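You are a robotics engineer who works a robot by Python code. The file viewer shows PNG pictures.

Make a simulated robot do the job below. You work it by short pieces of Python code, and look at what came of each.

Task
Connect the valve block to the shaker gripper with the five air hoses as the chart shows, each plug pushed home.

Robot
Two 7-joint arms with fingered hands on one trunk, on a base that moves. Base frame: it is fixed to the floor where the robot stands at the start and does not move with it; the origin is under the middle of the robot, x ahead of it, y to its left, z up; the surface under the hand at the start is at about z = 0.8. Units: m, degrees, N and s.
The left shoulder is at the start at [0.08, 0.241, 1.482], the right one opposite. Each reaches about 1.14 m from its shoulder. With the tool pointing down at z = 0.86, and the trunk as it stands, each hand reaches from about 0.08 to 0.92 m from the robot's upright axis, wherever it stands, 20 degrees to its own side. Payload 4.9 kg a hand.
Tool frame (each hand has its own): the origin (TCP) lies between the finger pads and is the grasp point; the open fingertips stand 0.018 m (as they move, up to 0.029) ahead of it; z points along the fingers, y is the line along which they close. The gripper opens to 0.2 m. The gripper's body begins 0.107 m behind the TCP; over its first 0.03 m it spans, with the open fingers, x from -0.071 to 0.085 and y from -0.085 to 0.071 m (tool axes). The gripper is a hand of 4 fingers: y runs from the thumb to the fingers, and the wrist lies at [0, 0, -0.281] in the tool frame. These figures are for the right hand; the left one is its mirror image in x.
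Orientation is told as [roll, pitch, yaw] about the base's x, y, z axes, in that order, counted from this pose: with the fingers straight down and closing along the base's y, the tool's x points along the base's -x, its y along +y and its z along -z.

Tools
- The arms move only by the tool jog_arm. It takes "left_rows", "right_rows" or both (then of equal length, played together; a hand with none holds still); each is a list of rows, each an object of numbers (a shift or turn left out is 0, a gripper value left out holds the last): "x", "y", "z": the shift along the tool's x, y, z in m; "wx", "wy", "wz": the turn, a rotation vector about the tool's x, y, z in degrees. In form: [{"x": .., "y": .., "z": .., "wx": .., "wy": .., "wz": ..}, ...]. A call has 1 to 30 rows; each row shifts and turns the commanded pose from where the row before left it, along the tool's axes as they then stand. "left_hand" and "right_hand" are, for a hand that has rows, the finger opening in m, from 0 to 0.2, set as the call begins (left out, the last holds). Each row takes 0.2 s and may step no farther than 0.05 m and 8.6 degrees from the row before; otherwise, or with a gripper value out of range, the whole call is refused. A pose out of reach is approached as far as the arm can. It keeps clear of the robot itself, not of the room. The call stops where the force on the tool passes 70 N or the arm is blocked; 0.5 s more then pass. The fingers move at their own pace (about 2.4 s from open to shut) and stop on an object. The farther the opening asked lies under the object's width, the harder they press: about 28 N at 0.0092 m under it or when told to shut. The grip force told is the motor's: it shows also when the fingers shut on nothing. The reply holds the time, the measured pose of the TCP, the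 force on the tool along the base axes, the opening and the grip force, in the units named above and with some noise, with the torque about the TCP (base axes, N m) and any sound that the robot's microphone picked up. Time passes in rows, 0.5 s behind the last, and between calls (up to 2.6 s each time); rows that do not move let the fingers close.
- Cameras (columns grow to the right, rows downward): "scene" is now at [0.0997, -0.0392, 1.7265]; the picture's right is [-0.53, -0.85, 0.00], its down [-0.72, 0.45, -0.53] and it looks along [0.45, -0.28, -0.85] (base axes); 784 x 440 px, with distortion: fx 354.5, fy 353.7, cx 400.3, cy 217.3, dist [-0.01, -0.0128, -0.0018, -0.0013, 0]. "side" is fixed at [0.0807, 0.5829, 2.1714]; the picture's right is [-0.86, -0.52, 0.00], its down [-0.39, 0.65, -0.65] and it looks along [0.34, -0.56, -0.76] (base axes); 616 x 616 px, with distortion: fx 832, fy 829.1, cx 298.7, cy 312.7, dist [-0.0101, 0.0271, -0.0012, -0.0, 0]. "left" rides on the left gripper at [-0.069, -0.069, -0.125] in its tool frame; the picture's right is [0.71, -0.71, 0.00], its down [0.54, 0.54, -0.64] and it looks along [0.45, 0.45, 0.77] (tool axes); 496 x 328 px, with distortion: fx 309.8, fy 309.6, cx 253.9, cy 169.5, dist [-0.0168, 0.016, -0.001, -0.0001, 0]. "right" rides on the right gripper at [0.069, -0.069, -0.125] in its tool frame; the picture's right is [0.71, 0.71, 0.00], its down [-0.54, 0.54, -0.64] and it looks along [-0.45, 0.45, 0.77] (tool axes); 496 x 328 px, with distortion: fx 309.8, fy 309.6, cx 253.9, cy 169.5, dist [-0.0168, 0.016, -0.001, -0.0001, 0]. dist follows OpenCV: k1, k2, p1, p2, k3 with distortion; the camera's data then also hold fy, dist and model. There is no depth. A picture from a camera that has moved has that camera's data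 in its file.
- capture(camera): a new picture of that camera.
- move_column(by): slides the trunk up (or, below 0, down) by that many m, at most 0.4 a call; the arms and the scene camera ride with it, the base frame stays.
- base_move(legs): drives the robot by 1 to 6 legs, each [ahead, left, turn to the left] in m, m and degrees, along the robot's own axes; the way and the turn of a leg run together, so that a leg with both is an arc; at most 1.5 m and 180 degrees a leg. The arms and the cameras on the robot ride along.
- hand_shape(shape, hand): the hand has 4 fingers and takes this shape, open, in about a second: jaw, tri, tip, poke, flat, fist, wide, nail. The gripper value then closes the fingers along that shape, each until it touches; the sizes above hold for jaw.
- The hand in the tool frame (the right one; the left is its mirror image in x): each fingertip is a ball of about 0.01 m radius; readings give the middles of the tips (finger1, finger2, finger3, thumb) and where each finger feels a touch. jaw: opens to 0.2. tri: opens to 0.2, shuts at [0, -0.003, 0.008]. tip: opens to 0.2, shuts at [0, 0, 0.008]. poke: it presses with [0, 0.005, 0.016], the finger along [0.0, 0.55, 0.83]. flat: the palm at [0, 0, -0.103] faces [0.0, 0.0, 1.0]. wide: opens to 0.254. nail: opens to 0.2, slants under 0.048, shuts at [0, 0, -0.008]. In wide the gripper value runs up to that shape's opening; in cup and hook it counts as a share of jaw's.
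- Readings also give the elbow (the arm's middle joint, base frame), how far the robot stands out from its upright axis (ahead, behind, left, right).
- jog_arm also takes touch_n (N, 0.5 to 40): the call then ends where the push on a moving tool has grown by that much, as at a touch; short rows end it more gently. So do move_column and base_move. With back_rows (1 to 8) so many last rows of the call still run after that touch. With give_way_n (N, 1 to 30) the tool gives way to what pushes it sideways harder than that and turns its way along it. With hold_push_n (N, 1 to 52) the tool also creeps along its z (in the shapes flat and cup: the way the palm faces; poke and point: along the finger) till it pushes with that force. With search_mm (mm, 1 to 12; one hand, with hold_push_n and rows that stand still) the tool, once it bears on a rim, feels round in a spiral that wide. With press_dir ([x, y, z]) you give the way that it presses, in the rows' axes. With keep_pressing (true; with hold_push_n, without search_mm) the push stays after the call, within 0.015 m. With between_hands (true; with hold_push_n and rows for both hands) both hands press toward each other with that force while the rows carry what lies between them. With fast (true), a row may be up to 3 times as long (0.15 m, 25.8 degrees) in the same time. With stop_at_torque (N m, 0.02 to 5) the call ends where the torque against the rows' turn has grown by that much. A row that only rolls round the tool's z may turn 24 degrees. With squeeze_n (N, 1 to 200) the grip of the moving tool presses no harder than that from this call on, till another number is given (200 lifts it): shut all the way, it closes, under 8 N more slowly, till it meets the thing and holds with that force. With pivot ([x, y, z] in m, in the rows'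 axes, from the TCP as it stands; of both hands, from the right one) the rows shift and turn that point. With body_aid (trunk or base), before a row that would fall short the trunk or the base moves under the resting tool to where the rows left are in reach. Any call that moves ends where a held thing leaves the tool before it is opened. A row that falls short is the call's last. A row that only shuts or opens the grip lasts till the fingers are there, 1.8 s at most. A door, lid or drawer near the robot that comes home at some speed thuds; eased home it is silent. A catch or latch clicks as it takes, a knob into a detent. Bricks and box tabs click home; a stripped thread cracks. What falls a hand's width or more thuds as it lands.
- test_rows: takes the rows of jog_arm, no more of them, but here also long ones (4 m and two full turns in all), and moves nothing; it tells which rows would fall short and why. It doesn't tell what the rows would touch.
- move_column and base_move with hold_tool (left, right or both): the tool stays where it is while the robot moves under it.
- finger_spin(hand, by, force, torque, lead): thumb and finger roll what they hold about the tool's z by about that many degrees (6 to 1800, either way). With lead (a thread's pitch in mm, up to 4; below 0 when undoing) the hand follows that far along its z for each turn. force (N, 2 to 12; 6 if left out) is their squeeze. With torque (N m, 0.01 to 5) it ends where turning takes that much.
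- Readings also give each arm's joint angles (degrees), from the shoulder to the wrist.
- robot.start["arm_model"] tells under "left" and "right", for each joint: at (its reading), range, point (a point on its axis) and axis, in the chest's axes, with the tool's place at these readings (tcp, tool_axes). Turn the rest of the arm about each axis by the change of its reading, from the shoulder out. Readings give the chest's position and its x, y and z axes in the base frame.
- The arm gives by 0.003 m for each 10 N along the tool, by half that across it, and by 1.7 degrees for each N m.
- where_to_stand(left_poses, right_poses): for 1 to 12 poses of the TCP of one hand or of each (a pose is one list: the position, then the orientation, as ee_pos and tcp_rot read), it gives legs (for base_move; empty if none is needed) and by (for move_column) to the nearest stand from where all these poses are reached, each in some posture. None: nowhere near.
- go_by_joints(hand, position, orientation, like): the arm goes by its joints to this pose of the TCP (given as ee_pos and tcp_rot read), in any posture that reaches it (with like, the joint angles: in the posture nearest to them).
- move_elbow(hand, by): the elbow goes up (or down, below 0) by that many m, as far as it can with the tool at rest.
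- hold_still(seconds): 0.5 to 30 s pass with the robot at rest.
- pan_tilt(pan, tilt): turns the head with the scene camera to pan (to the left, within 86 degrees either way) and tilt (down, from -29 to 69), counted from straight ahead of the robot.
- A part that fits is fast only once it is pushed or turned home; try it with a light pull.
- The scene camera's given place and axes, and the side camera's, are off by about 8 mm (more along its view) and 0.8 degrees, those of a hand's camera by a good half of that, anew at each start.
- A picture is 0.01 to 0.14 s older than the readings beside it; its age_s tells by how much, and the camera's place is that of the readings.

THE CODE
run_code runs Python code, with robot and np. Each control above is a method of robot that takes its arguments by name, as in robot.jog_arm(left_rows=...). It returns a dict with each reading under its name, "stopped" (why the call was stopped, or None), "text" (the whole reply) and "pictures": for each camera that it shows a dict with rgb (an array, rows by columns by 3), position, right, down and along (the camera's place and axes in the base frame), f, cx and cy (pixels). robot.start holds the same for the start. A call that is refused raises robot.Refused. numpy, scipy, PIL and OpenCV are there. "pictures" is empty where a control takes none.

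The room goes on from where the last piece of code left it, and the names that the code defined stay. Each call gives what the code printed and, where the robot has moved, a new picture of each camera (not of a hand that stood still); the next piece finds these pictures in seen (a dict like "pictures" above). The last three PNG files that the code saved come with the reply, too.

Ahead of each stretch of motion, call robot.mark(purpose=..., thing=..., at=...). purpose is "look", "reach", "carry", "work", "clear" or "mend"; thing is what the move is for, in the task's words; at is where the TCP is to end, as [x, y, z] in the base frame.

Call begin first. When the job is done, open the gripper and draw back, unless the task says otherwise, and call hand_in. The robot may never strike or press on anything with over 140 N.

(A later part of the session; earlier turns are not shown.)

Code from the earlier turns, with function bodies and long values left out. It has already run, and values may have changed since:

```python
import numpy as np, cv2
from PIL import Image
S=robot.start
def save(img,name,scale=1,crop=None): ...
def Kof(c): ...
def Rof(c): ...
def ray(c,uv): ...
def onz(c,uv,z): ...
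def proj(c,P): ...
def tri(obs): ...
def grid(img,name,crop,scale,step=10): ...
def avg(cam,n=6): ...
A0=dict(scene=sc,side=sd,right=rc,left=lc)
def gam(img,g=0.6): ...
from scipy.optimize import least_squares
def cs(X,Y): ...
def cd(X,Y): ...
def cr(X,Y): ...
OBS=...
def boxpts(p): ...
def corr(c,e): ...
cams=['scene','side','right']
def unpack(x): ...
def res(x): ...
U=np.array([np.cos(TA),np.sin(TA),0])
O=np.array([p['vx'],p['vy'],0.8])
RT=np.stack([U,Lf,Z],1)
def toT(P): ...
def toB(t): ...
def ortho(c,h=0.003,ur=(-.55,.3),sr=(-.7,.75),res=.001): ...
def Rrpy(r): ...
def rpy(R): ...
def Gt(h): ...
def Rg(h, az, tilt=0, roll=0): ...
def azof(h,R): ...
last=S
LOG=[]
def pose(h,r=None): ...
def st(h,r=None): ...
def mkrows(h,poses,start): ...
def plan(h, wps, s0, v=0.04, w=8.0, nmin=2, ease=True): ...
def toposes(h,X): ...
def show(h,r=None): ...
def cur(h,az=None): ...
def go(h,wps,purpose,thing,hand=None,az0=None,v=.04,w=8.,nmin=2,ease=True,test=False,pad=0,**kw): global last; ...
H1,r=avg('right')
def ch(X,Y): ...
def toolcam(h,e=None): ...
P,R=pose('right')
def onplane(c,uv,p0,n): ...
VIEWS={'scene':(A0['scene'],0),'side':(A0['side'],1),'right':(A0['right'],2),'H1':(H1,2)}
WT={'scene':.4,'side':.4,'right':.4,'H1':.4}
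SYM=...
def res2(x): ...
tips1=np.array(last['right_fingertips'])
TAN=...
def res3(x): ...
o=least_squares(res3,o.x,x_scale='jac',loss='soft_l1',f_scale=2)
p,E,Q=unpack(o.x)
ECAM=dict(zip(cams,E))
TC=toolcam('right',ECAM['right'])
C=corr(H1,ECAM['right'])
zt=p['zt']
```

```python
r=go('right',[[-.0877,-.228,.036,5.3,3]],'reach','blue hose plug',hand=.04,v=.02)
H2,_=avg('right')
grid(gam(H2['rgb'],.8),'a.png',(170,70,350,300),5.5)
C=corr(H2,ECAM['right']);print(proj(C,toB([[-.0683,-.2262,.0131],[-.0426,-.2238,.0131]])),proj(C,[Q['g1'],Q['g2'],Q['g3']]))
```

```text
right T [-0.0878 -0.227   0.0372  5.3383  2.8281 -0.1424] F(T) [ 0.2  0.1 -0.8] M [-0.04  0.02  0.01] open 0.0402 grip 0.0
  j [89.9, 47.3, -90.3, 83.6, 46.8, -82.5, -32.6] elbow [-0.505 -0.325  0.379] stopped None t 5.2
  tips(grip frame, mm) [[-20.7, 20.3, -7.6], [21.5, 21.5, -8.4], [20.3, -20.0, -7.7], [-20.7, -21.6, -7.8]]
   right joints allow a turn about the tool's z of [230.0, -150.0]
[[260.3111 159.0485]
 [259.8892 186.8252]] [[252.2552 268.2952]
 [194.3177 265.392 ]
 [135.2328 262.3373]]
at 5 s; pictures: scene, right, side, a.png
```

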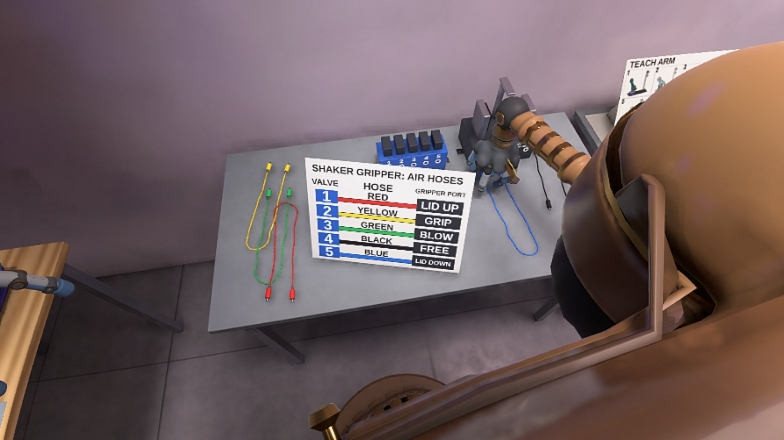

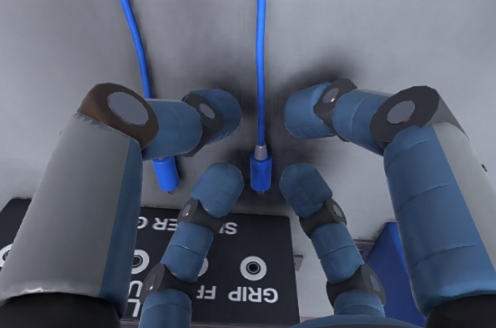

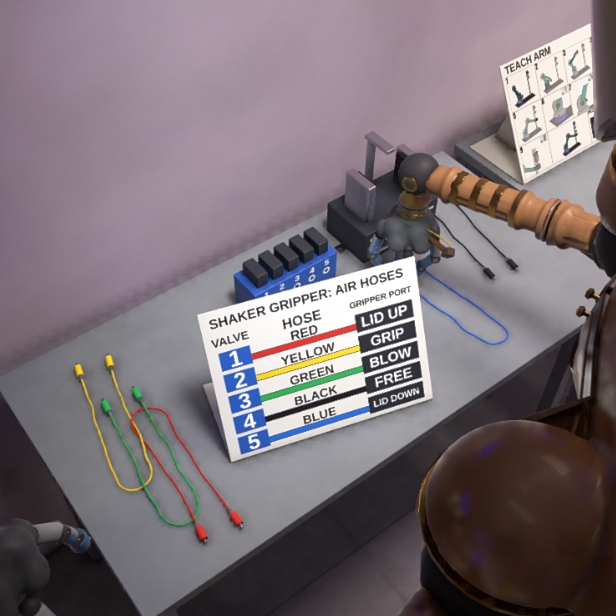

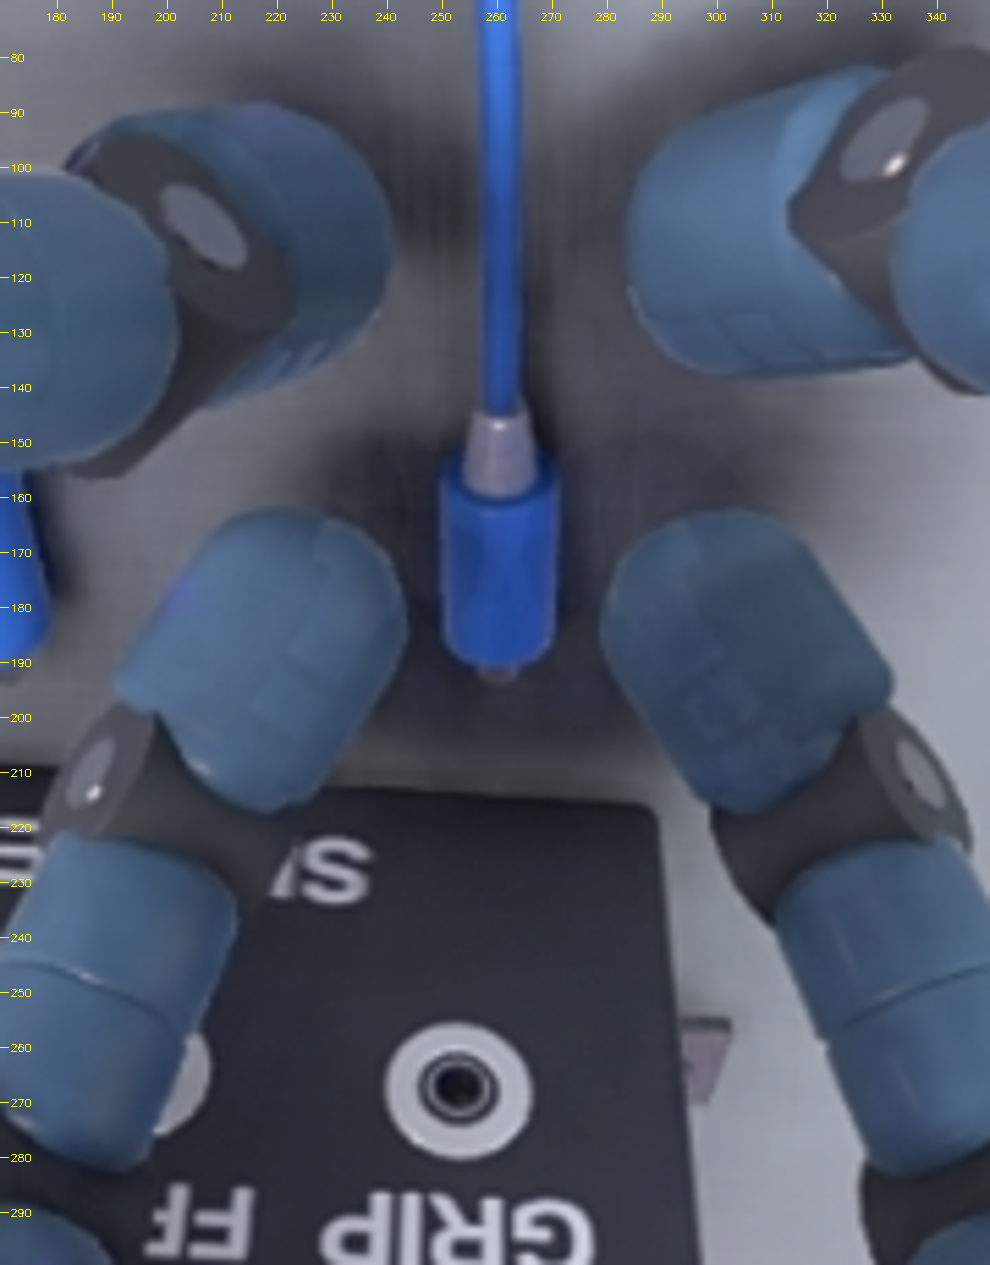

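```python
r=go('right',[[-.0885,-.2276,.014,5.3,3]],'reach','blue hose plug',v=.003,ease=False,touch_n=2.5)
print(r['text'])
H3,_=avg('right')
grid(gam(H3['rgb'],.8),'a.png',(200,90,320,320),5.5)
```

```text
right T [-0.0892 -0.2304  0.0197  5.4315  2.6868 -0.0007] F(T) [-0.2  0.1  0.1] M [-0.02 -0.01 -0.02] open 0.0405 grip 0.0
  j [89.5, 46.4, -90.5, 81.6, 46.1, -81.0, -33.4] elbow [-0.504 -0.32   0.376] stopped stopped in row 8 (right hand): the force on the tool changed by as much as was asked; the commanded pose now lies on the row's line, as far along as the tool got t 7.2
  tips(grip frame, mm) [[-21.4, 20.9, -7.5], [21.5, 21.5, -8.4], [20.3, -20.0, -7.7], [-20.2, -20.6, -8.2]]
   right_touch [None, None, None, [0.0066, -0.0316, 0.0193]]
   right joints allow a turn about the tool's z of [230.0, -150.0]
   stopped in row 8 (right hand) the force on the tool changed by as much as was asked; the commanded pose now lies on the row's line, as far along as the tool got
time_s: 7.2
left_ee_pos: [0.5482, 0.4399, 1.2002]
left_tcp_rot: [0.0, 0.0, -0.1]
left_force: [0.4, -0.6, 0.0]
left_moment: [-0.01, 0.0, -0.02]
left_opening: 0.1999
left_gripper_force: 0.0
left_shape: jaw
left_fingertips: [[-0.1096, 0.0005, 0.0076], [0.0001, 0.1096, 0.0075], [0.1098, 0.0001, 0.0085], [0.0003, -0.1096, 0.0081]]
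left_joint angles: [79.5, 86.0, -87.5, 119.6, 87.7, -94.1, 130.0]
left_elbow: [0.1997, 0.671, 1.4542]
right_ee_pos: [0.5424, -0.6371, 0.8197]
right_tcp_rot: [1.9, -1.9, -61.6]
right_force: [-0.1, 0.2, 0.1]
right_moment: [-0.02, 0.0, -0.02]
right_opening: 0.0405
right_gripper_force: 0.0
right_shape: jaw
right_fingertips: [[0.0299, -0.0003, 0.0075], [0.0, 0.0304, 0.0084], [-0.0285, 0.0002, 0.0077], [-0.0003, -0.0289, 0.0082]]
right_touch: [-, -, -, [0.0066, -0.0316, 0.0193]]
right_joint angles: [89.5, 46.4, -90.5, 81.6, 46.1, -81.0, -33.4]
right_elbow: [0.1246, -0.5645, 1.1762]
right joints allow a turn about the tool's z of: [230.0, -150.0]
trunk travel left (down, up): [-0.501, 0.339]
robot x, y, heading: [-0.0007, 0.0011, -0.1]
stands out: [0.669, 0.3, 0.753, 0.713]
chest position: [0.0054, 0.0005, 1.4833]
chest axes: [[1.0, 0.0, -0.0031], [0.0, 1.0, 0.0001], [0.0031, -0.0001, 1.0]]
head pan, tilt: [-31.9, 57.7]
stopped in row 8 (right hand): the force on the tool changed by as much as was asked; the commanded pose now lies on the row's line, as far along as the tool got
at 7 s; pictures: scene, right, side, a.png
```

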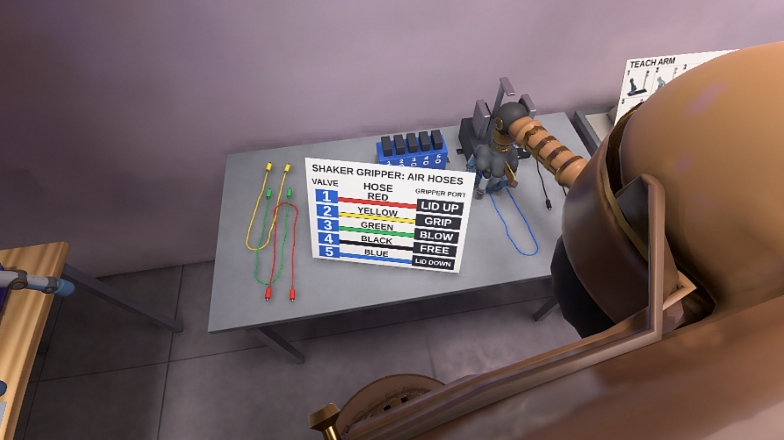

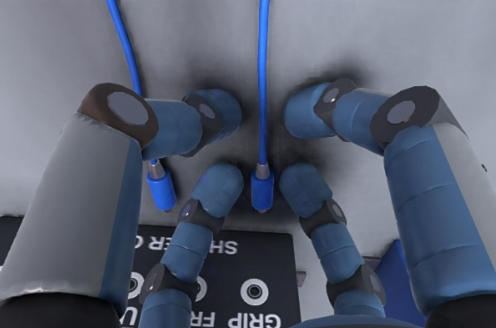

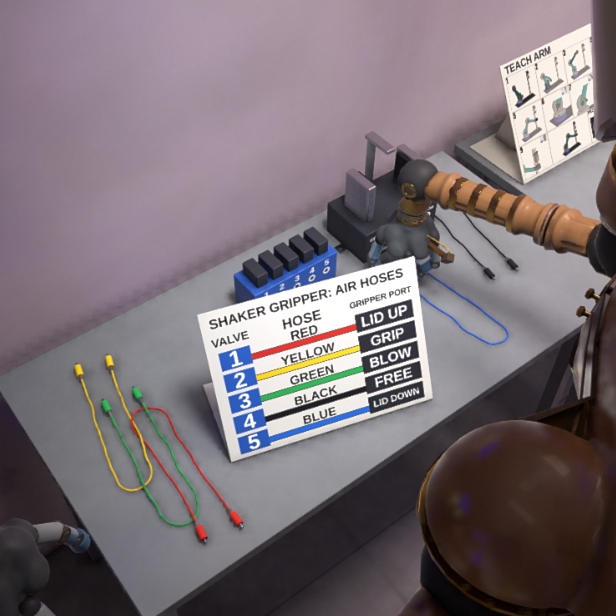

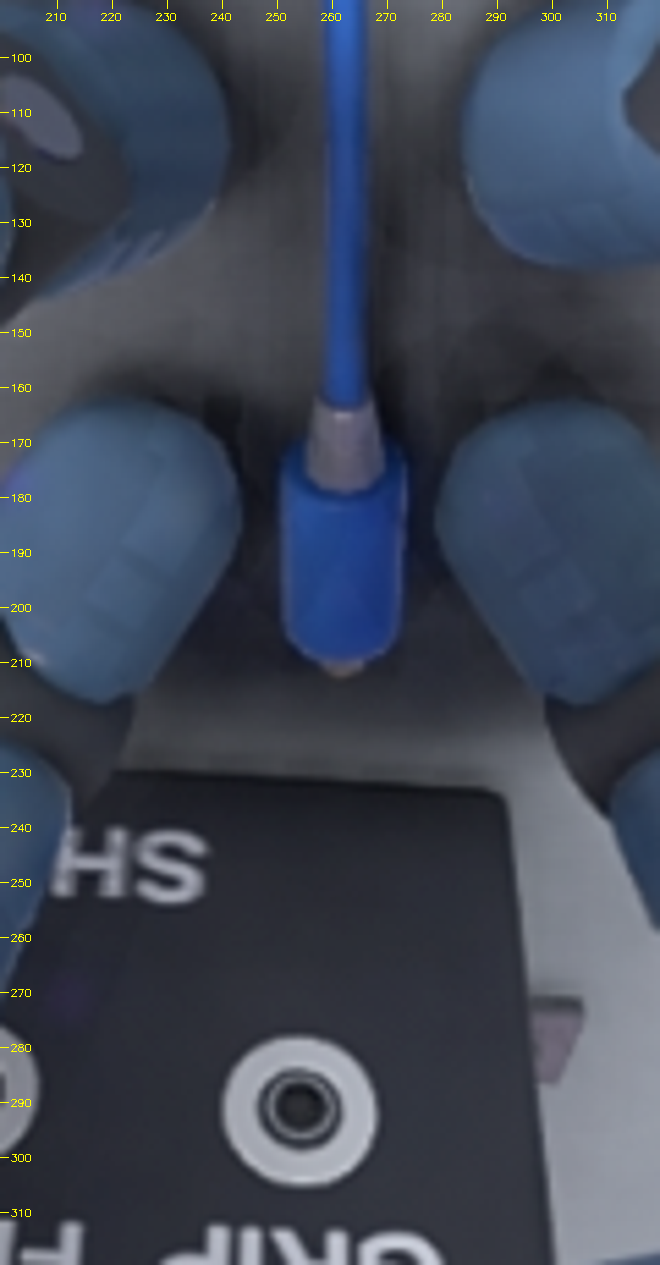

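```python
L=[robot.capture(camera='right')['pictures']['right'] for i in range(12)]
print(np.array([toT(l['position']) for l in L]).std(0),np.array([l['along'] for l in L]).std(0))
NOM={h:toolcam(h) for h in ('right','left')}
def toolfrom(c,h):
    R=Rof(c)@Rof(NOM[h]).T;return c['position']-R@NOM[h]['position'],R
for H in (H1,H2,H3):
    P,R=toolfrom(H,'right');print(toT(P),azof('right',R))
def c2(X,Y): return (X/5.5+170-.5,Y/5.5+70-.5)
def c3(X,Y): return (X/5.5+200-.5,Y/5.5+90-.5)
def ring(c,uv,rad=22):
    # centre of the white ring near uv, from its outer edge
    x,y=int(round(uv[0])),int(round(uv[1]));x0,y0=max(x-rad,0),max(y-rad,0)
    g=c['rgb'][y0:y+rad+1,x0:x+rad+1,0].astype('f');g=cv2.resize(g,None,fx=6,fy=6,interpolation=cv2.INTER_CUBIC)
    th=(np.percentile(g,25)+np.percentile(g,96))/2
    cn,_=cv2.findContours((g>th).astype('u1'),cv2.RETR_EXTERNAL,cv2.CHAIN_APPROX_NONE)
    q=((uv[0]-x0+.5)*6,(uv[1]-y0+.5)*6);cn=[k for k in cn if cv2.pointPolygonTest(k,q,False)>=0]
    (cx,cy),(a,b),an=cv2.fitEllipse(cn[0]);return np.array([(cx+.5)/6-.5+x0,(cy+.5)/6-.5+y0]),(a/6,b/6)
for H,uv in ((H1,ch(624,754)),(H1,ch(171,752)),(H2,c2(459,1090)),(H3,c3(300,1111))): print(uv,ring(H,uv,17))
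OBS['H1']['g1']=ring(H1,ch(624,754),17)[0]
OBS['H2']=dict(g1=ring(H2,c2(459,1090),17)[0],gBFL=c2(657,805),p_b1=c2(499,558))
OBS['H3']=dict(g1=ring(H3,c3(300,1111),17)[0],gBFL=c3(506,790),p_b1=c3(343,553))
VIEWS['H2']=(H2,2);VIEWS['H3']=(H3,2);WT['H2']=WT['H3']=.5
P3,R3=toolfrom(H3,'right');ztouch=(P3+R3@np.array([0,-.029,.008]))[2]-.0105;print('ztouch',ztouch)
def res4(x):
    r=list(res2(x));p,E,Q=unpack(x);T=toolcam('right',E[2])
    for i,uv in TAN[:4]:
        o_,d=ray(T,uv);r.append((np.linalg.norm(np.cross(tips1[i]-o_,d))-.0100)/.001)
    uv=proj(T,tips1);r+=[(uv[3,1]-ch(0,258)[1])/2,(uv[0,1]-ch(0,265)[1])/2,(uv[1,1]-ch(0,612)[1])/2.5,(p['zt']-ztouch)/.0007]
    return np.array(r)
o=least_squares(res4,o.x,x_scale='jac',loss='soft_l1',f_scale=2)
p,E,Q=unpack(o.x);print(o.cost,len(o.fun));print({k:round(float(v),4) for k,v in p.items()})
print(E[:,:3],np.degrees(E[:,3:]));print(o.fun[-56:].round(1))
for n in ['p_b1','p_b2','v1','v3','v5','g1','g3','g5']: print(n,toT(Q[n]))
ECAM=dict(zip(cams,E));TC=toolcam('right',ECAM['right'])
print('tips proj',(proj(TC,tips1)+.5-[110,50])*4.5)
C=corr(H3,ECAM['right'])
for n,uv in (('rear',c3(344,468)),('front',c3(341,622)),('centre',c3(343,553))): print(n,((onz(C,uv,p['zt']+.0069)-P3)@R3)@Gt('right'))
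```

```text
[0. 0. 0.] [0. 0. 0.]
[-0.0873 -0.2165  0.0855] [0.167  0.2033 0.1326]
[-0.0898 -0.2279  0.0371] [ 5.3272  2.8217 -0.0812]
[-0.0884 -0.2299  0.0221] [ 5.2921  2.7627 -0.0749]
(248.16666666666666, 217.05555555555554) (array([248.0744, 217.2638]), (17.437884012858074, 22.947481791178387))
(147.5, 216.61111111111111) (array([147.3553, 216.9641]), (16.41021982828776, 24.286577860514324))
(252.95454545454544, 267.6818181818182) (array([252.9017, 267.945 ]), (24.01031748453776, 26.288729349772137))
(254.04545454545456, 291.5) (array([254.1133, 291.647 ]), (26.513084411621094, 27.880292256673176))
ztouch 0.8026964038219296
88.90095610986347 246
{'zt': 0.8033, 'pr': 0.007, 'vx': 0.7081, 'vy': -0.4615, 'va': -22.0343, 'vh': 0.0473, 'vH': 0.0872, 'vW': 0.1087, 'vD': 0.0771, 'vp': 0.0401, 'cH': 0.1212, 'cw': 0.0128, 'cf': 0.0129, 'cb': 0.0654, 'gx': 0.5953, 'gy': -0.7397, 'ga': -22.0574, 'gh': 0.0476, 'gH': 0.0873, 'gW': 0.1091, 'gD': 0.1362, 'gp': 0.0401}
[[-0.0033 -0.0005 -0.0116]
 [ 0.0007 -0.001  -0.0037]
 [-0.0032 -0.001  -0.0073]] [[-0.6195 -0.2009  0.1326]
 [ 0.1081  0.1499 -0.1574]
 [-0.0527 -0.3408 -0.008 ]]
[ 0.   0.1  1.3  1.   0.2 -0.1 -1.4 -0.5  1.9  0.4 -0.6  0.1 -1.8  1.4
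 -2.1  2.5 -1.2  5.3  1.9 -6.4  1.6 -3.5  2.7 -3.3 -0.7 -0.1 -1.4 -1.2
 -0.4  0.3  0.1 -0.2 -0.5  0.2  0.3 -0.3 -1.1 -0.3 -1.5 -0.2 -1.1 -0.
  0.1  0.5 -0.1  0.6 -0.1  0.3  0.4  0.  -0.4 -0.8  2.4  2.9 -0.8  0.9]
p_b1 [-0.0548 -0.2253  0.0103]
p_b2 [-0.0484 -0.2886  0.0103]
v1 [-0.0014  0.0747  0.0506]
v3 [-0.0014 -0.0055  0.0506]
v5 [-0.0014 -0.0856  0.0506]
g1 [-0.0017 -0.2255  0.051 ]
g3 [-0.0018 -0.3057  0.051 ]
g5 [-0.0018 -0.3859  0.051 ]
tips proj [[896.0505 291.3042]
 [853.3822 603.3531]
 [507.6603 603.475 ]
 [462.6731 279.7434]]
rear [ 0.0211  0.0006 -0.013 ]
front [ 0.047   0.0006 -0.0142]
centre [ 0.0349  0.0007 -0.0136]
at 7 s; pictures: none, as the robot has not moved
```

```python
def rel(h,steps,purpose,thing,hand=None,R=None,quiet=False,**kw):
    # steps: list of [du,ds,dh,daz,dtilt,droll] in the table frame, one row each
    global last
    s=st(h);X=s+np.cumsum(np.array([list(x)+[0]*(6-len(x)) for x in steps],float),0)
    rows=mkrows(h,toposes(h,X),(toB(s[:3]),Rg(h,*s[3:])))
    rows=[{k:(0. if abs(v)<1e-9 else v) for k,v in r_.items()} for r_ in rows]
    robot.mark(purpose=purpose,thing=thing,at=[float(a) for a in toB(X[-1][:3])])
    a={h+'_rows':rows};a.update(kw)
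    if hand is not None: a[h+'_hand']=hand
    last=robot.jog_arm(**a);LOG.append(last)
    if not quiet: show(h)
    return last
r=rel('right',[[.001,.0006,0],[0,0,0],[0,0,0]],'reach','blue hose plug',hand=0.0,squeeze_n=15)
H4,_=avg('right')
grid(gam(H4['rgb'],.8),'a.png',(200,70,320,240),7)
```

```text
right T [-0.0872 -0.2283  0.0199  5.4315  2.6868 -0.0007] F(T) [-0.7 -0.6  0.2] M [-0.01  0.02  0.03] open 0.0182 grip 0.0
  j [89.2, 46.5, -90.4, 81.3, 46.2, -80.9, -33.5] elbow [-0.505 -0.317  0.375] stopped None t 8.2
  tips(grip frame, mm) [[-13.7, 13.9, -8.3], [14.2, 15.2, -8.6], [14.0, -14.4, -8.2], [-12.3, -11.6, -7.9]]
   right_mean force [0.06, 0.07, 0.71]
   right_touch [[0.017, -0.0063, 0.0187], None, None, [0.0064, -0.0193, 0.0191]]
   right joints allow a turn about the tool's z of [230.0, -150.0]
at 8 s; pictures: scene, right, side, a.png
```

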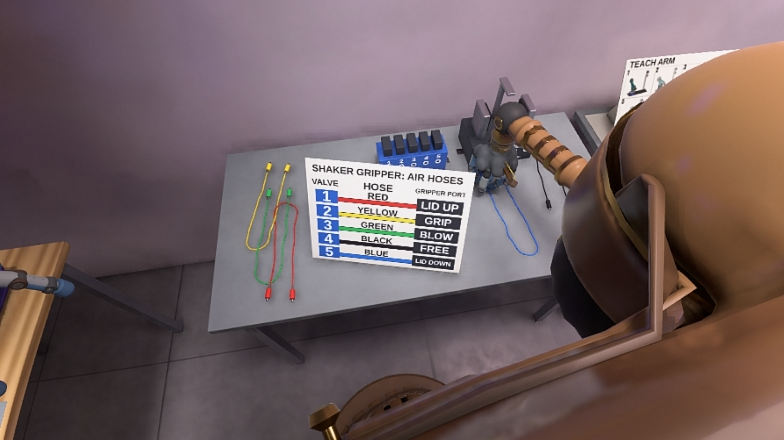

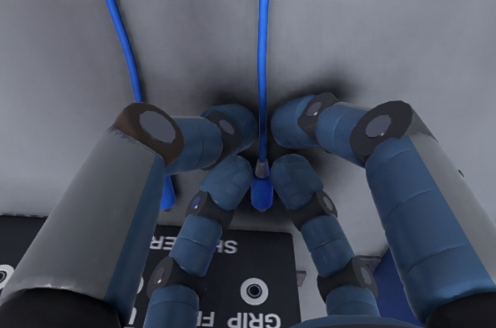

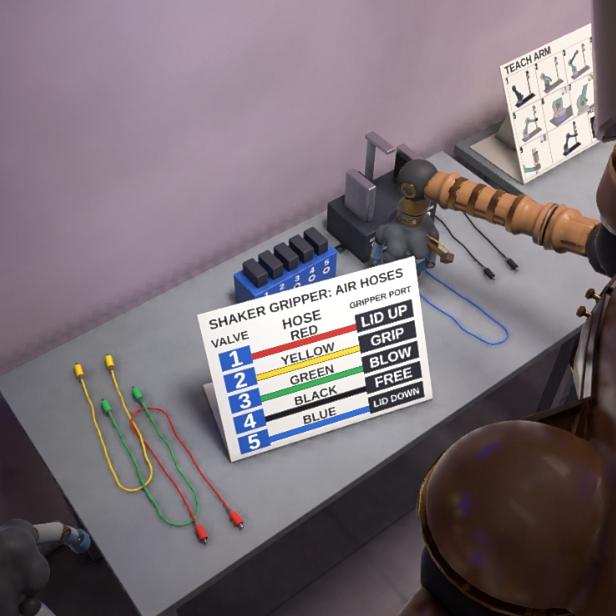

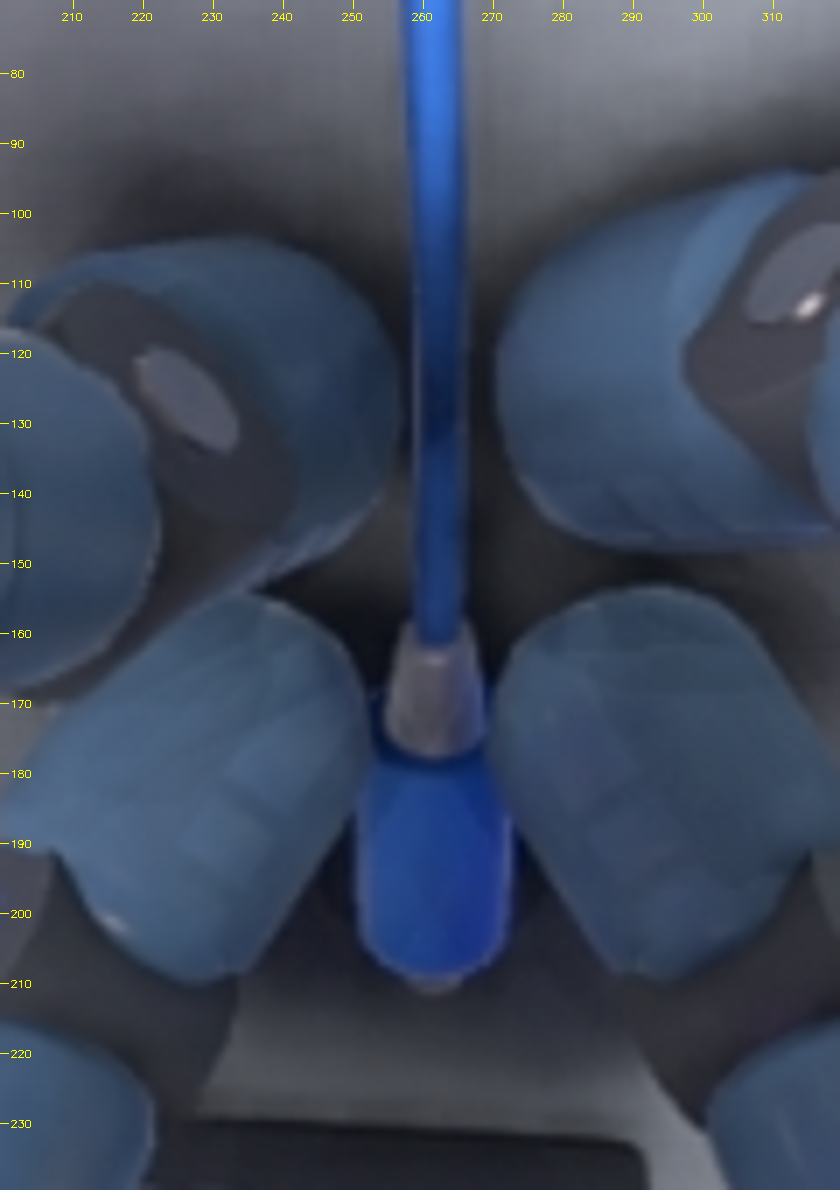

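```python
robot.mark(purpose='reach',thing='blue hose plug',at=last['right_ee_pos'])
last=robot.hold_still(seconds=0.8);show('right')
H5,_=avg('right')
grid(gam(H5['rgb'],.8),'a.png',(200,70,320,240),7)
```

```text
right T [-0.0888 -0.2287  0.0215  5.4315  2.6868 -0.0007] F(T) [-1.2 -0.3  6.5] M [0.02 0.15 0.03] open 0.0 grip 0.0
  j [89.2, 46.5, -90.4, 81.4, 46.2, -81.1, -33.5] elbow [-0.505 -0.318  0.375] stopped None t 9.0
  tips(grip frame, mm) [[-6.9, 8.1, -9.2], [10.6, 10.5, -8.8], [11.2, -10.4, -9.3], [-4.7, -5.4, -10.3]]
   right_mean force [-0.79, 0.59, 2.06]
   right_touch [[0.0084, -0.0031, 0.0169], None, None, [0.0029, -0.0065, 0.015]]
at 10 s; pictures: scene, right, side, a.png
```

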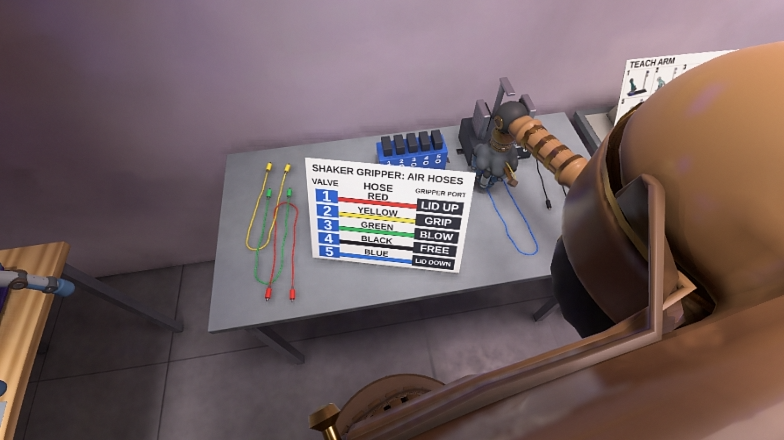

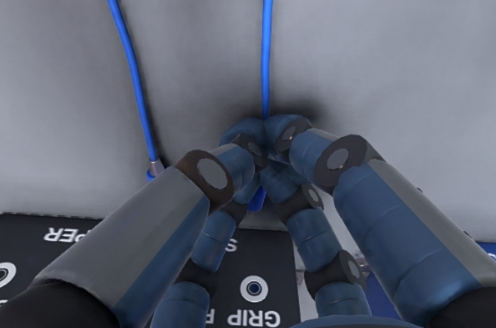

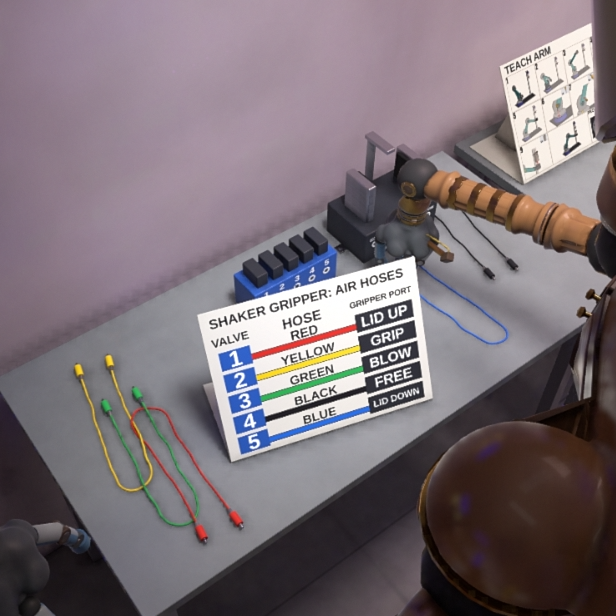

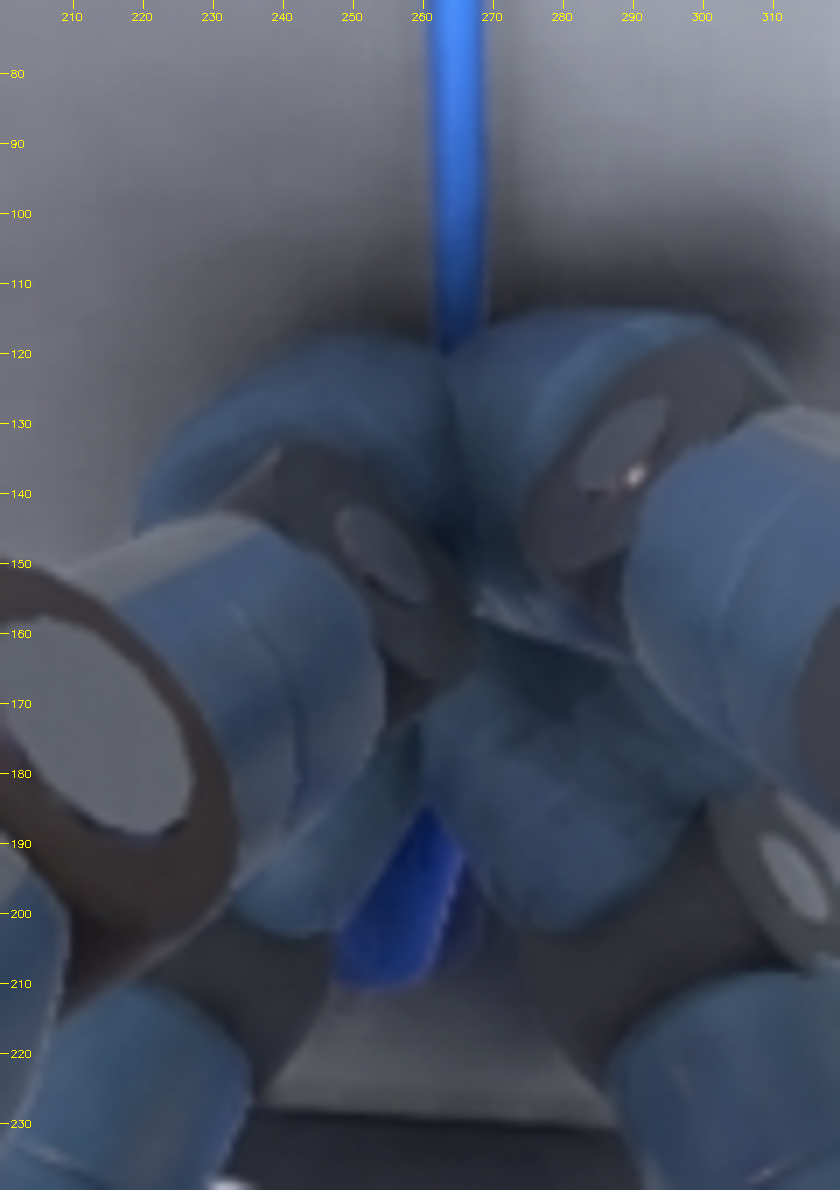

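```python
r=rel('right',[[-.001,0,.004],[0,0,.004],[.002,0,.001],[0,0,0],[0,0,0]],'mend','blue hose plug',hand=0.042)
H6,_=avg('right')
grid(gam(H6['rgb'],.8),'a.png',(200,110,320,240),8)
```

```text
right T [-0.0863 -0.2293  0.031   5.4315  2.7575  0.07  ] F(T) [0.2 1.2 0.1] M [0.   0.   0.02] open 0.0416 grip 0.0
  j [89.4, 46.8, -90.0, 82.4, 46.4, -81.9, -33.2] elbow [-0.503 -0.322  0.379] stopped None t 10.9
  tips(grip frame, mm) [[-22.1, 22.1, -8.2], [21.7, 22.1, -7.3], [21.3, -20.4, -8.2], [-21.6, -22.3, -7.9]]
   right_mean force [0.04, -0.04, -0.21]
   right joints allow a turn about the tool's z of [230.0, -150.0]
at 11 s; pictures: scene, right, side, a.png
```

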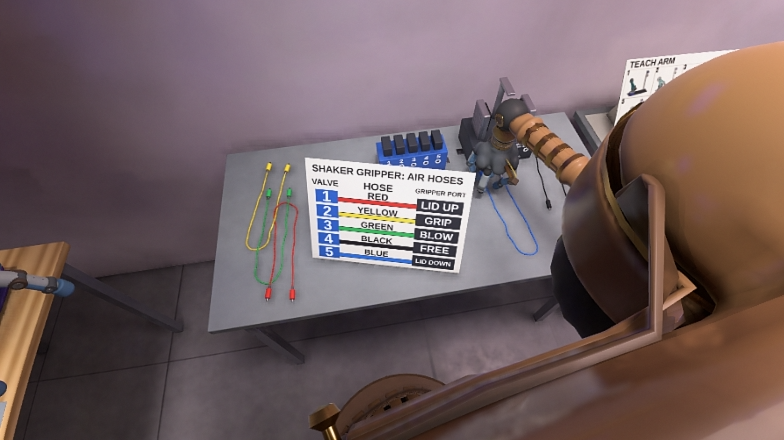

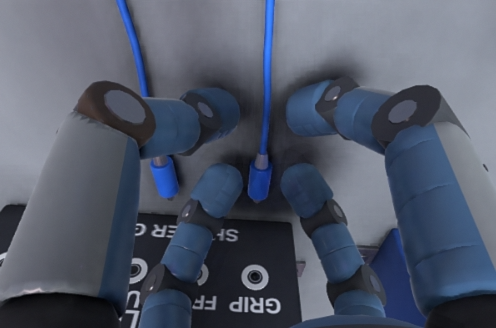

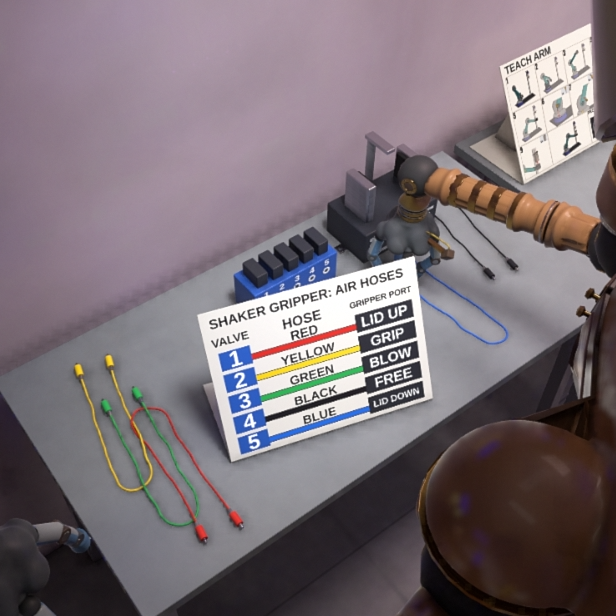

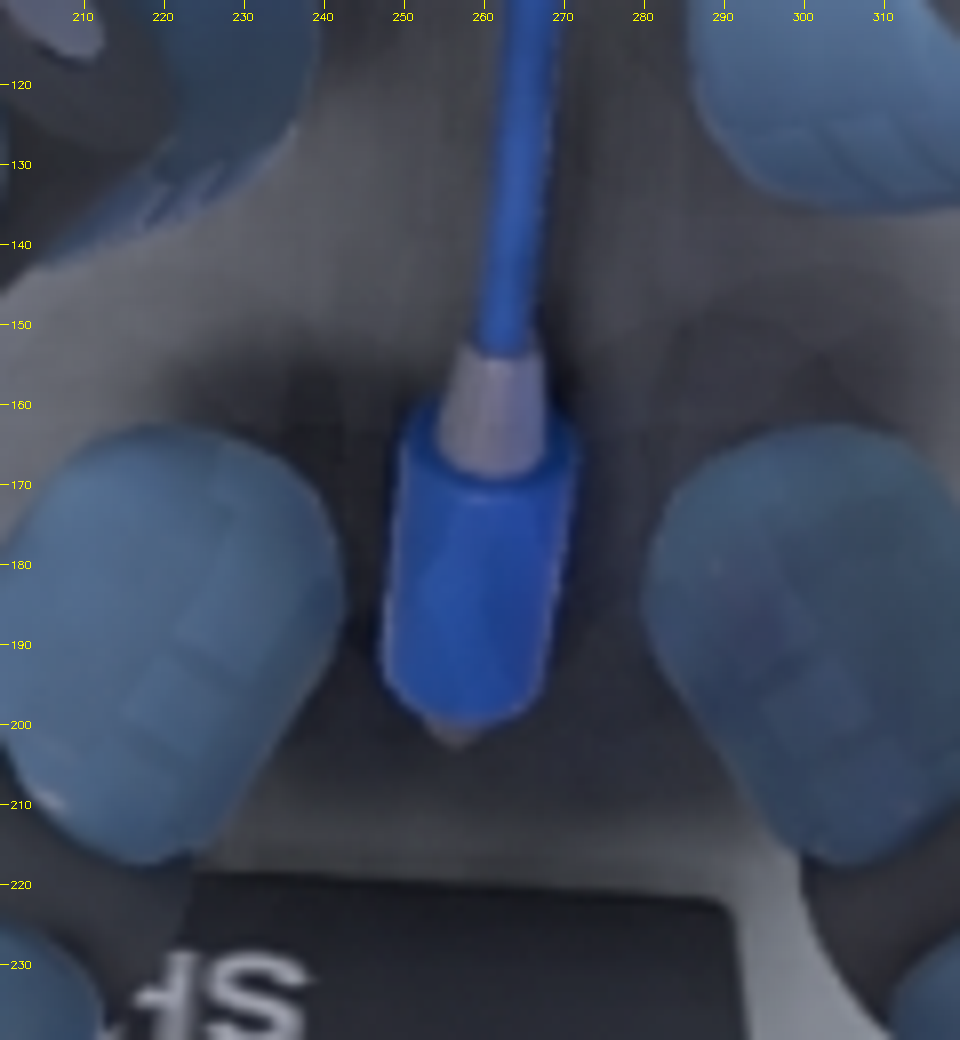

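```python
from scipy.spatial import ConvexHull
from scipy.ndimage import map_coordinates, gaussian_filter
from scipy.optimize import minimize
PR,PL,SL,SR=.0069,.026,.009,.0025
def score(img,col):
    r,g,b=[gaussian_filter(img[...,i].astype(float),.5) for i in range(3)]
    return {'blue':(b-g)/(b+g+25),'red':(r-g)/(r+g+25),'green':(g-r)/(g+r+25),'yellow':(r+g-2*b)/(r+g+2*b+50),'black':-np.log((r+g+b)/3+15)/3}[col]
def circ(c,a,r,n=40):
    a=a/np.linalg.norm(a);e1=np.cross(a,[0.1,0.2,1.]);e1/=np.linalg.norm(e1);e2=np.cross(a,e1);t=np.linspace(0,2*np.pi,n,endpoint=False)
    return c+r*(np.outer(np.cos(t),e1)+np.outer(np.sin(t),e2))
def hull(C,P):
    uv=proj(C,P);return uv[ConvexHull(uv).vertices]
def bodysil(C,rear,a,r=None,l=None):
    r=r or PR;l=l or PL;b=.0008
    return hull(C,np.r_[circ(rear,a,r-b),circ(rear+a*b,a,r),circ(rear+a*(l-b),a,r),circ(rear+a*l,a,r-b)])
def resamp(pl,n=120):
    q=np.r_[pl,pl[:1]];s=np.r_[0,np.cumsum(np.linalg.norm(np.diff(q,axis=0),axis=1))];t=np.linspace(0,s[-1],n,endpoint=False)
    x=np.c_[np.interp(t,s,q[:,0]),np.interp(t,s,q[:,1])];d=np.roll(x,-1,0)-np.roll(x,1,0);nr=np.c_[d[:,1],-d[:,0]];nr/=np.linalg.norm(nr,axis=1)[:,None]
    if np.mean(np.sum((x-x.mean(0))*nr,1))<0: nr=-nr
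    return x,nr
def edgescore(M,C,rear,a,r=None,l=None):
    x,nr=resamp(bodysil(C,rear,a,r,l));f=lambda q:map_coordinates(M,[q[:,1],q[:,0]],order=1,mode='nearest')
    g=f(x-nr*.9)-f(x+nr*.9);cl=proj(C,[rear,rear-a*.012]);d=cl[1]-cl[0];d/=np.linalg.norm(d);rel_=x-cl[0]
    w_=np.linalg.norm(proj(C,[rear+np.array(C['right'])*.005])[0]-cl[0])
    hid=(rel_@d>0)&(np.abs(rel_@np.array([-d[1],d[0]]))<w_)
    g[hid]=0;return np.mean(np.clip(g,-.02,1))
def overlay(C,name,plugs=(),pts=(),crop=None,scale=8,g=.75):
    if crop is None:
        m=proj(C,[plugs[0][0]+plugs[0][1]*.015])[0];crop=(int(m[0])-45,int(m[1])-45,int(m[0])+45,int(m[1])+55)
    grid(gam(C['rgb'],g),name,crop,scale);a_=np.array(Image.open(name))
    T=lambda uv:np.round((np.array(uv)+.5-crop[:2])*scale).astype(np.int32)
    for rear,a in plugs:
        cv2.polylines(a_,[T(bodysil(C,rear,a))],True,(255,255,255),1)
        cv2.polylines(a_,[T(proj(C,circ(rear+a*(PL+SL),a,SR)))],True,(255,0,255),1)
        cv2.polylines(a_,[T(proj(C,circ(rear-a*.010,a,.0031)))],True,(0,255,255),1)
    for P in pts: cv2.drawMarker(a_,tuple(int(v) for v in T(proj(C,P)[0])),(255,0,0),0,14,1)
    Image.fromarray(a_).save(name)
def adir(az,pit=0): az,pit=np.radians([az,pit]);return np.array([np.cos(az)*np.cos(pit),np.sin(az)*np.cos(pit),np.sin(pit)])
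ZTAB=0.002
def fit_table(C,col,u,s,az,span=.006,size=False):
    M=score(C['rgb'],col)
    def f(x): return -edgescore(M,C,toB([x[0]/1e3,x[1]/1e3,ZTAB+PR]),RT@adir(x[2]),*( (x[3]/1e3,x[4]/1e3) if size else ()))
    ex=[PR*1e3,PL*1e3] if size else []
    g=np.arange(-span,span+1e-6,.0015)
    c=sorted([(f([1e3*(u+a),1e3*(s+b),az+d]+ex),[1e3*(u+a),1e3*(s+b),az+d]+ex) for a in g for b in g for d in (-6,0,6)])[:3]
    o_=min([minimize(f,x,method='Nelder-Mead',options=dict(initial_simplex=np.r_[[x],np.array(x)+np.diag([1,1,3,.3,1][:len(x)])],xatol=.02,fatol=1e-5)) for _,x in c],key=lambda o:o.fun)
    x=o_.x;print('plug rear u,s,az',x.round(2),'score',round(-o_.fun,3));return x[0]/1e3,x[1]/1e3,x[2]
for H in (H1,H2,H3): fit_table(corr(H,ECAM['right']),'blue',-.068,-.2262,5,size=True)
C=corr(H6,ECAM['right']);b=fit_table(C,'blue',-.066,-.228,0,size=True);b=fit_table(C,'blue',-.066,-.228,0)
overlay(C,'a.png',[(toB([b[0],b[1],ZTAB+PR]),RT@adir(b[2]))])
P,R=toolfrom(H6,'right');print(toT(P),azof('right',R))
```

```text
plug rear u,s,az [ -67.16 -226.27    6.26    7.62   26.22] score 0.116
plug rear u,s,az [ -68.29 -226.13    5.26    8.17   25.13] score 0.086
plug rear u,s,az [ -67.11 -226.58    5.95    7.28   27.52] score 0.078
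plug rear u,s,az [ -65.51 -227.91   -0.64    7.22   26.96] score 0.083
plug rear u,s,az [ -64.26 -228.23    0.24] score 0.076
[-0.0866 -0.2293  0.0297] [ 5.4329  2.7714 -0.2138]
at 11 s; pictures: a.png
```

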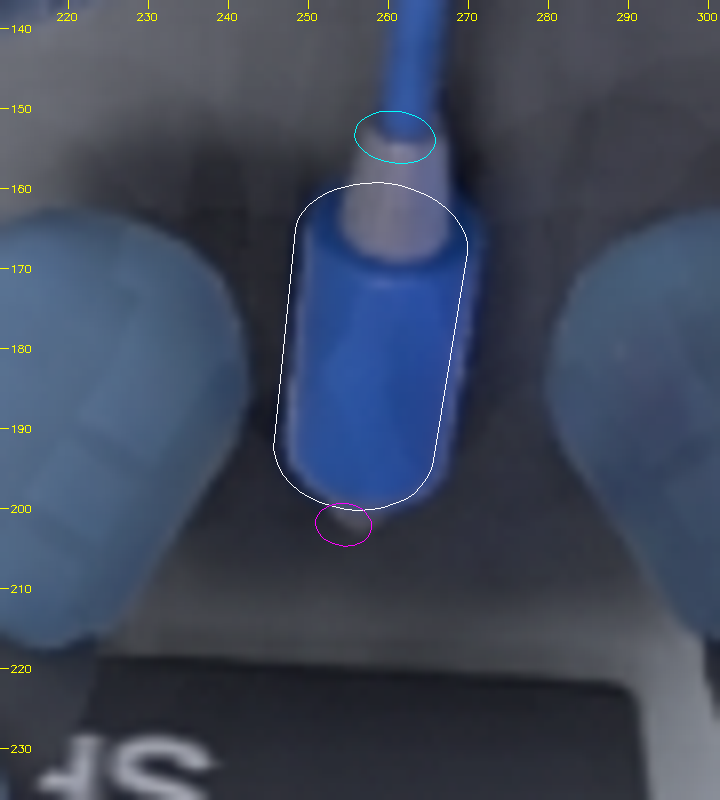

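```python
def score(img,col):
    r,g,b=[gaussian_filter(img[...,i].astype(float),.4) for i in range(3)]
    if col=='black': return -(r+g+b)/3/255
    return {'blue':b-.4*g-.3*r,'red':r-.6*g-.2*b,'green':g-.6*r-.2*b,'yellow':(r+g)/2-.8*b}[col]/255
for H in (H1,H2,H3): fit_table(corr(H,ECAM['right']),'blue',-.068,-.2262,5,size=True,span=.003)
b=fit_table(C,'blue',-.066,-.228,0,size=True,span=.003);b=fit_table(C,'blue',-.066,-.228,0,span=.003)
overlay(C,'a.png',[(toB([b[0],b[1],ZTAB+PR]),RT@adir(b[2]))])
```

```text
plug rear u,s,az [ -65.76 -226.46    5.8     6.81   24.84] score 0.139
plug rear u,s,az [ -66.13 -225.85    5.15    7.01   23.38] score 0.128
plug rear u,s,az [ -64.91 -226.91    4.95    7.13   25.78] score 0.108
plug rear u,s,az [ -64.43 -227.33    0.86    7.14   25.69] score 0.129
plug rear u,s,az [ -64.44 -227.31    0.7 ] score 0.126
at 11 s; pictures: a.png
```

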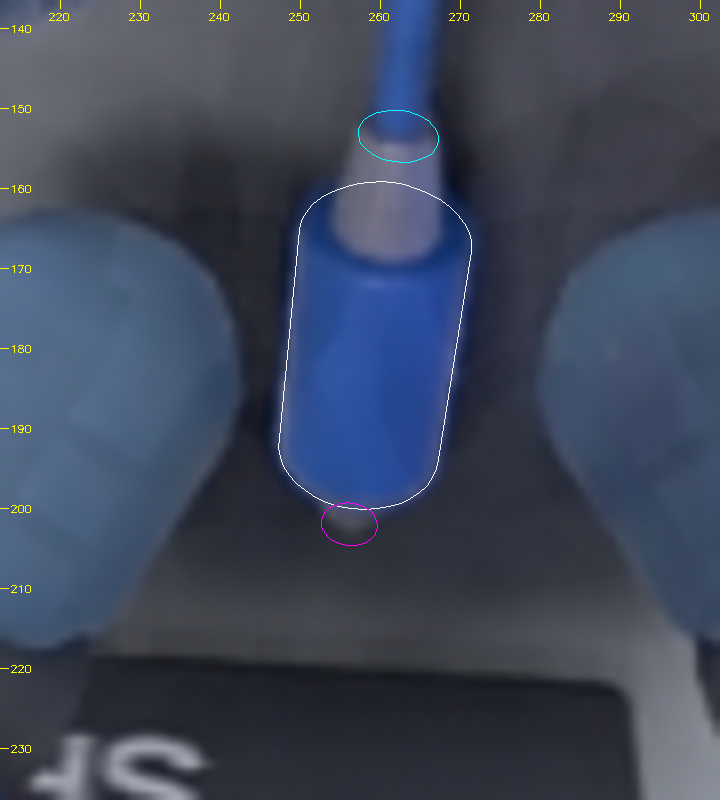

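```python
PR=.007
r=rel('right',[[.004,.0007,-.001,-1.7],[.004,.0007,-.003,-1.7],[.0027,.0005,-.003,-1.3],[0,0,-.002]],'mend','blue hose plug',quiet=True)
r=rel('right',[[0,0,0]]*6,'reach','blue hose plug',hand=0.018,squeeze_n=20)
H7,_=avg('right')
grid(gam(H7['rgb'],.8),'a.png',(200,90,320,230),8)
```

```text
right T [-0.0763 -0.2271  0.0211  0.3381  2.7574 -0.2131] F(T) [-0.  -0.8 -0.6] M [-0.01 -0.01 -0.03] open 0.0207 grip 10.0
  j [87.2, 46.0, -88.2, 79.6, 45.5, -81.2, -29.2] elbow [-0.497 -0.313  0.373] stopped stopped in row 6 (right hand): the held thing left the tool; the commanded pose is now the measured one t 15.3
  tips(grip frame, mm) [[-6.9, 7.7, -2.5], [8.2, 12.9, -4.7], [8.2, -12.0, -3.5], [-7.8, -8.3, -3.5]]
   right_mean force [0.01, 0.09, -0.11]
   right_touch [None, [0.0004, 0.01, 0.0111], [-0.0097, -0.0004, 0.012], None]
   right joints allow a turn about the tool's z of [230.0, -160.0]
   stopped in row 6 (right hand) the held thing left the tool; the commanded pose is now the measured one
at 15 s; pictures: scene, right, side, a.png
```

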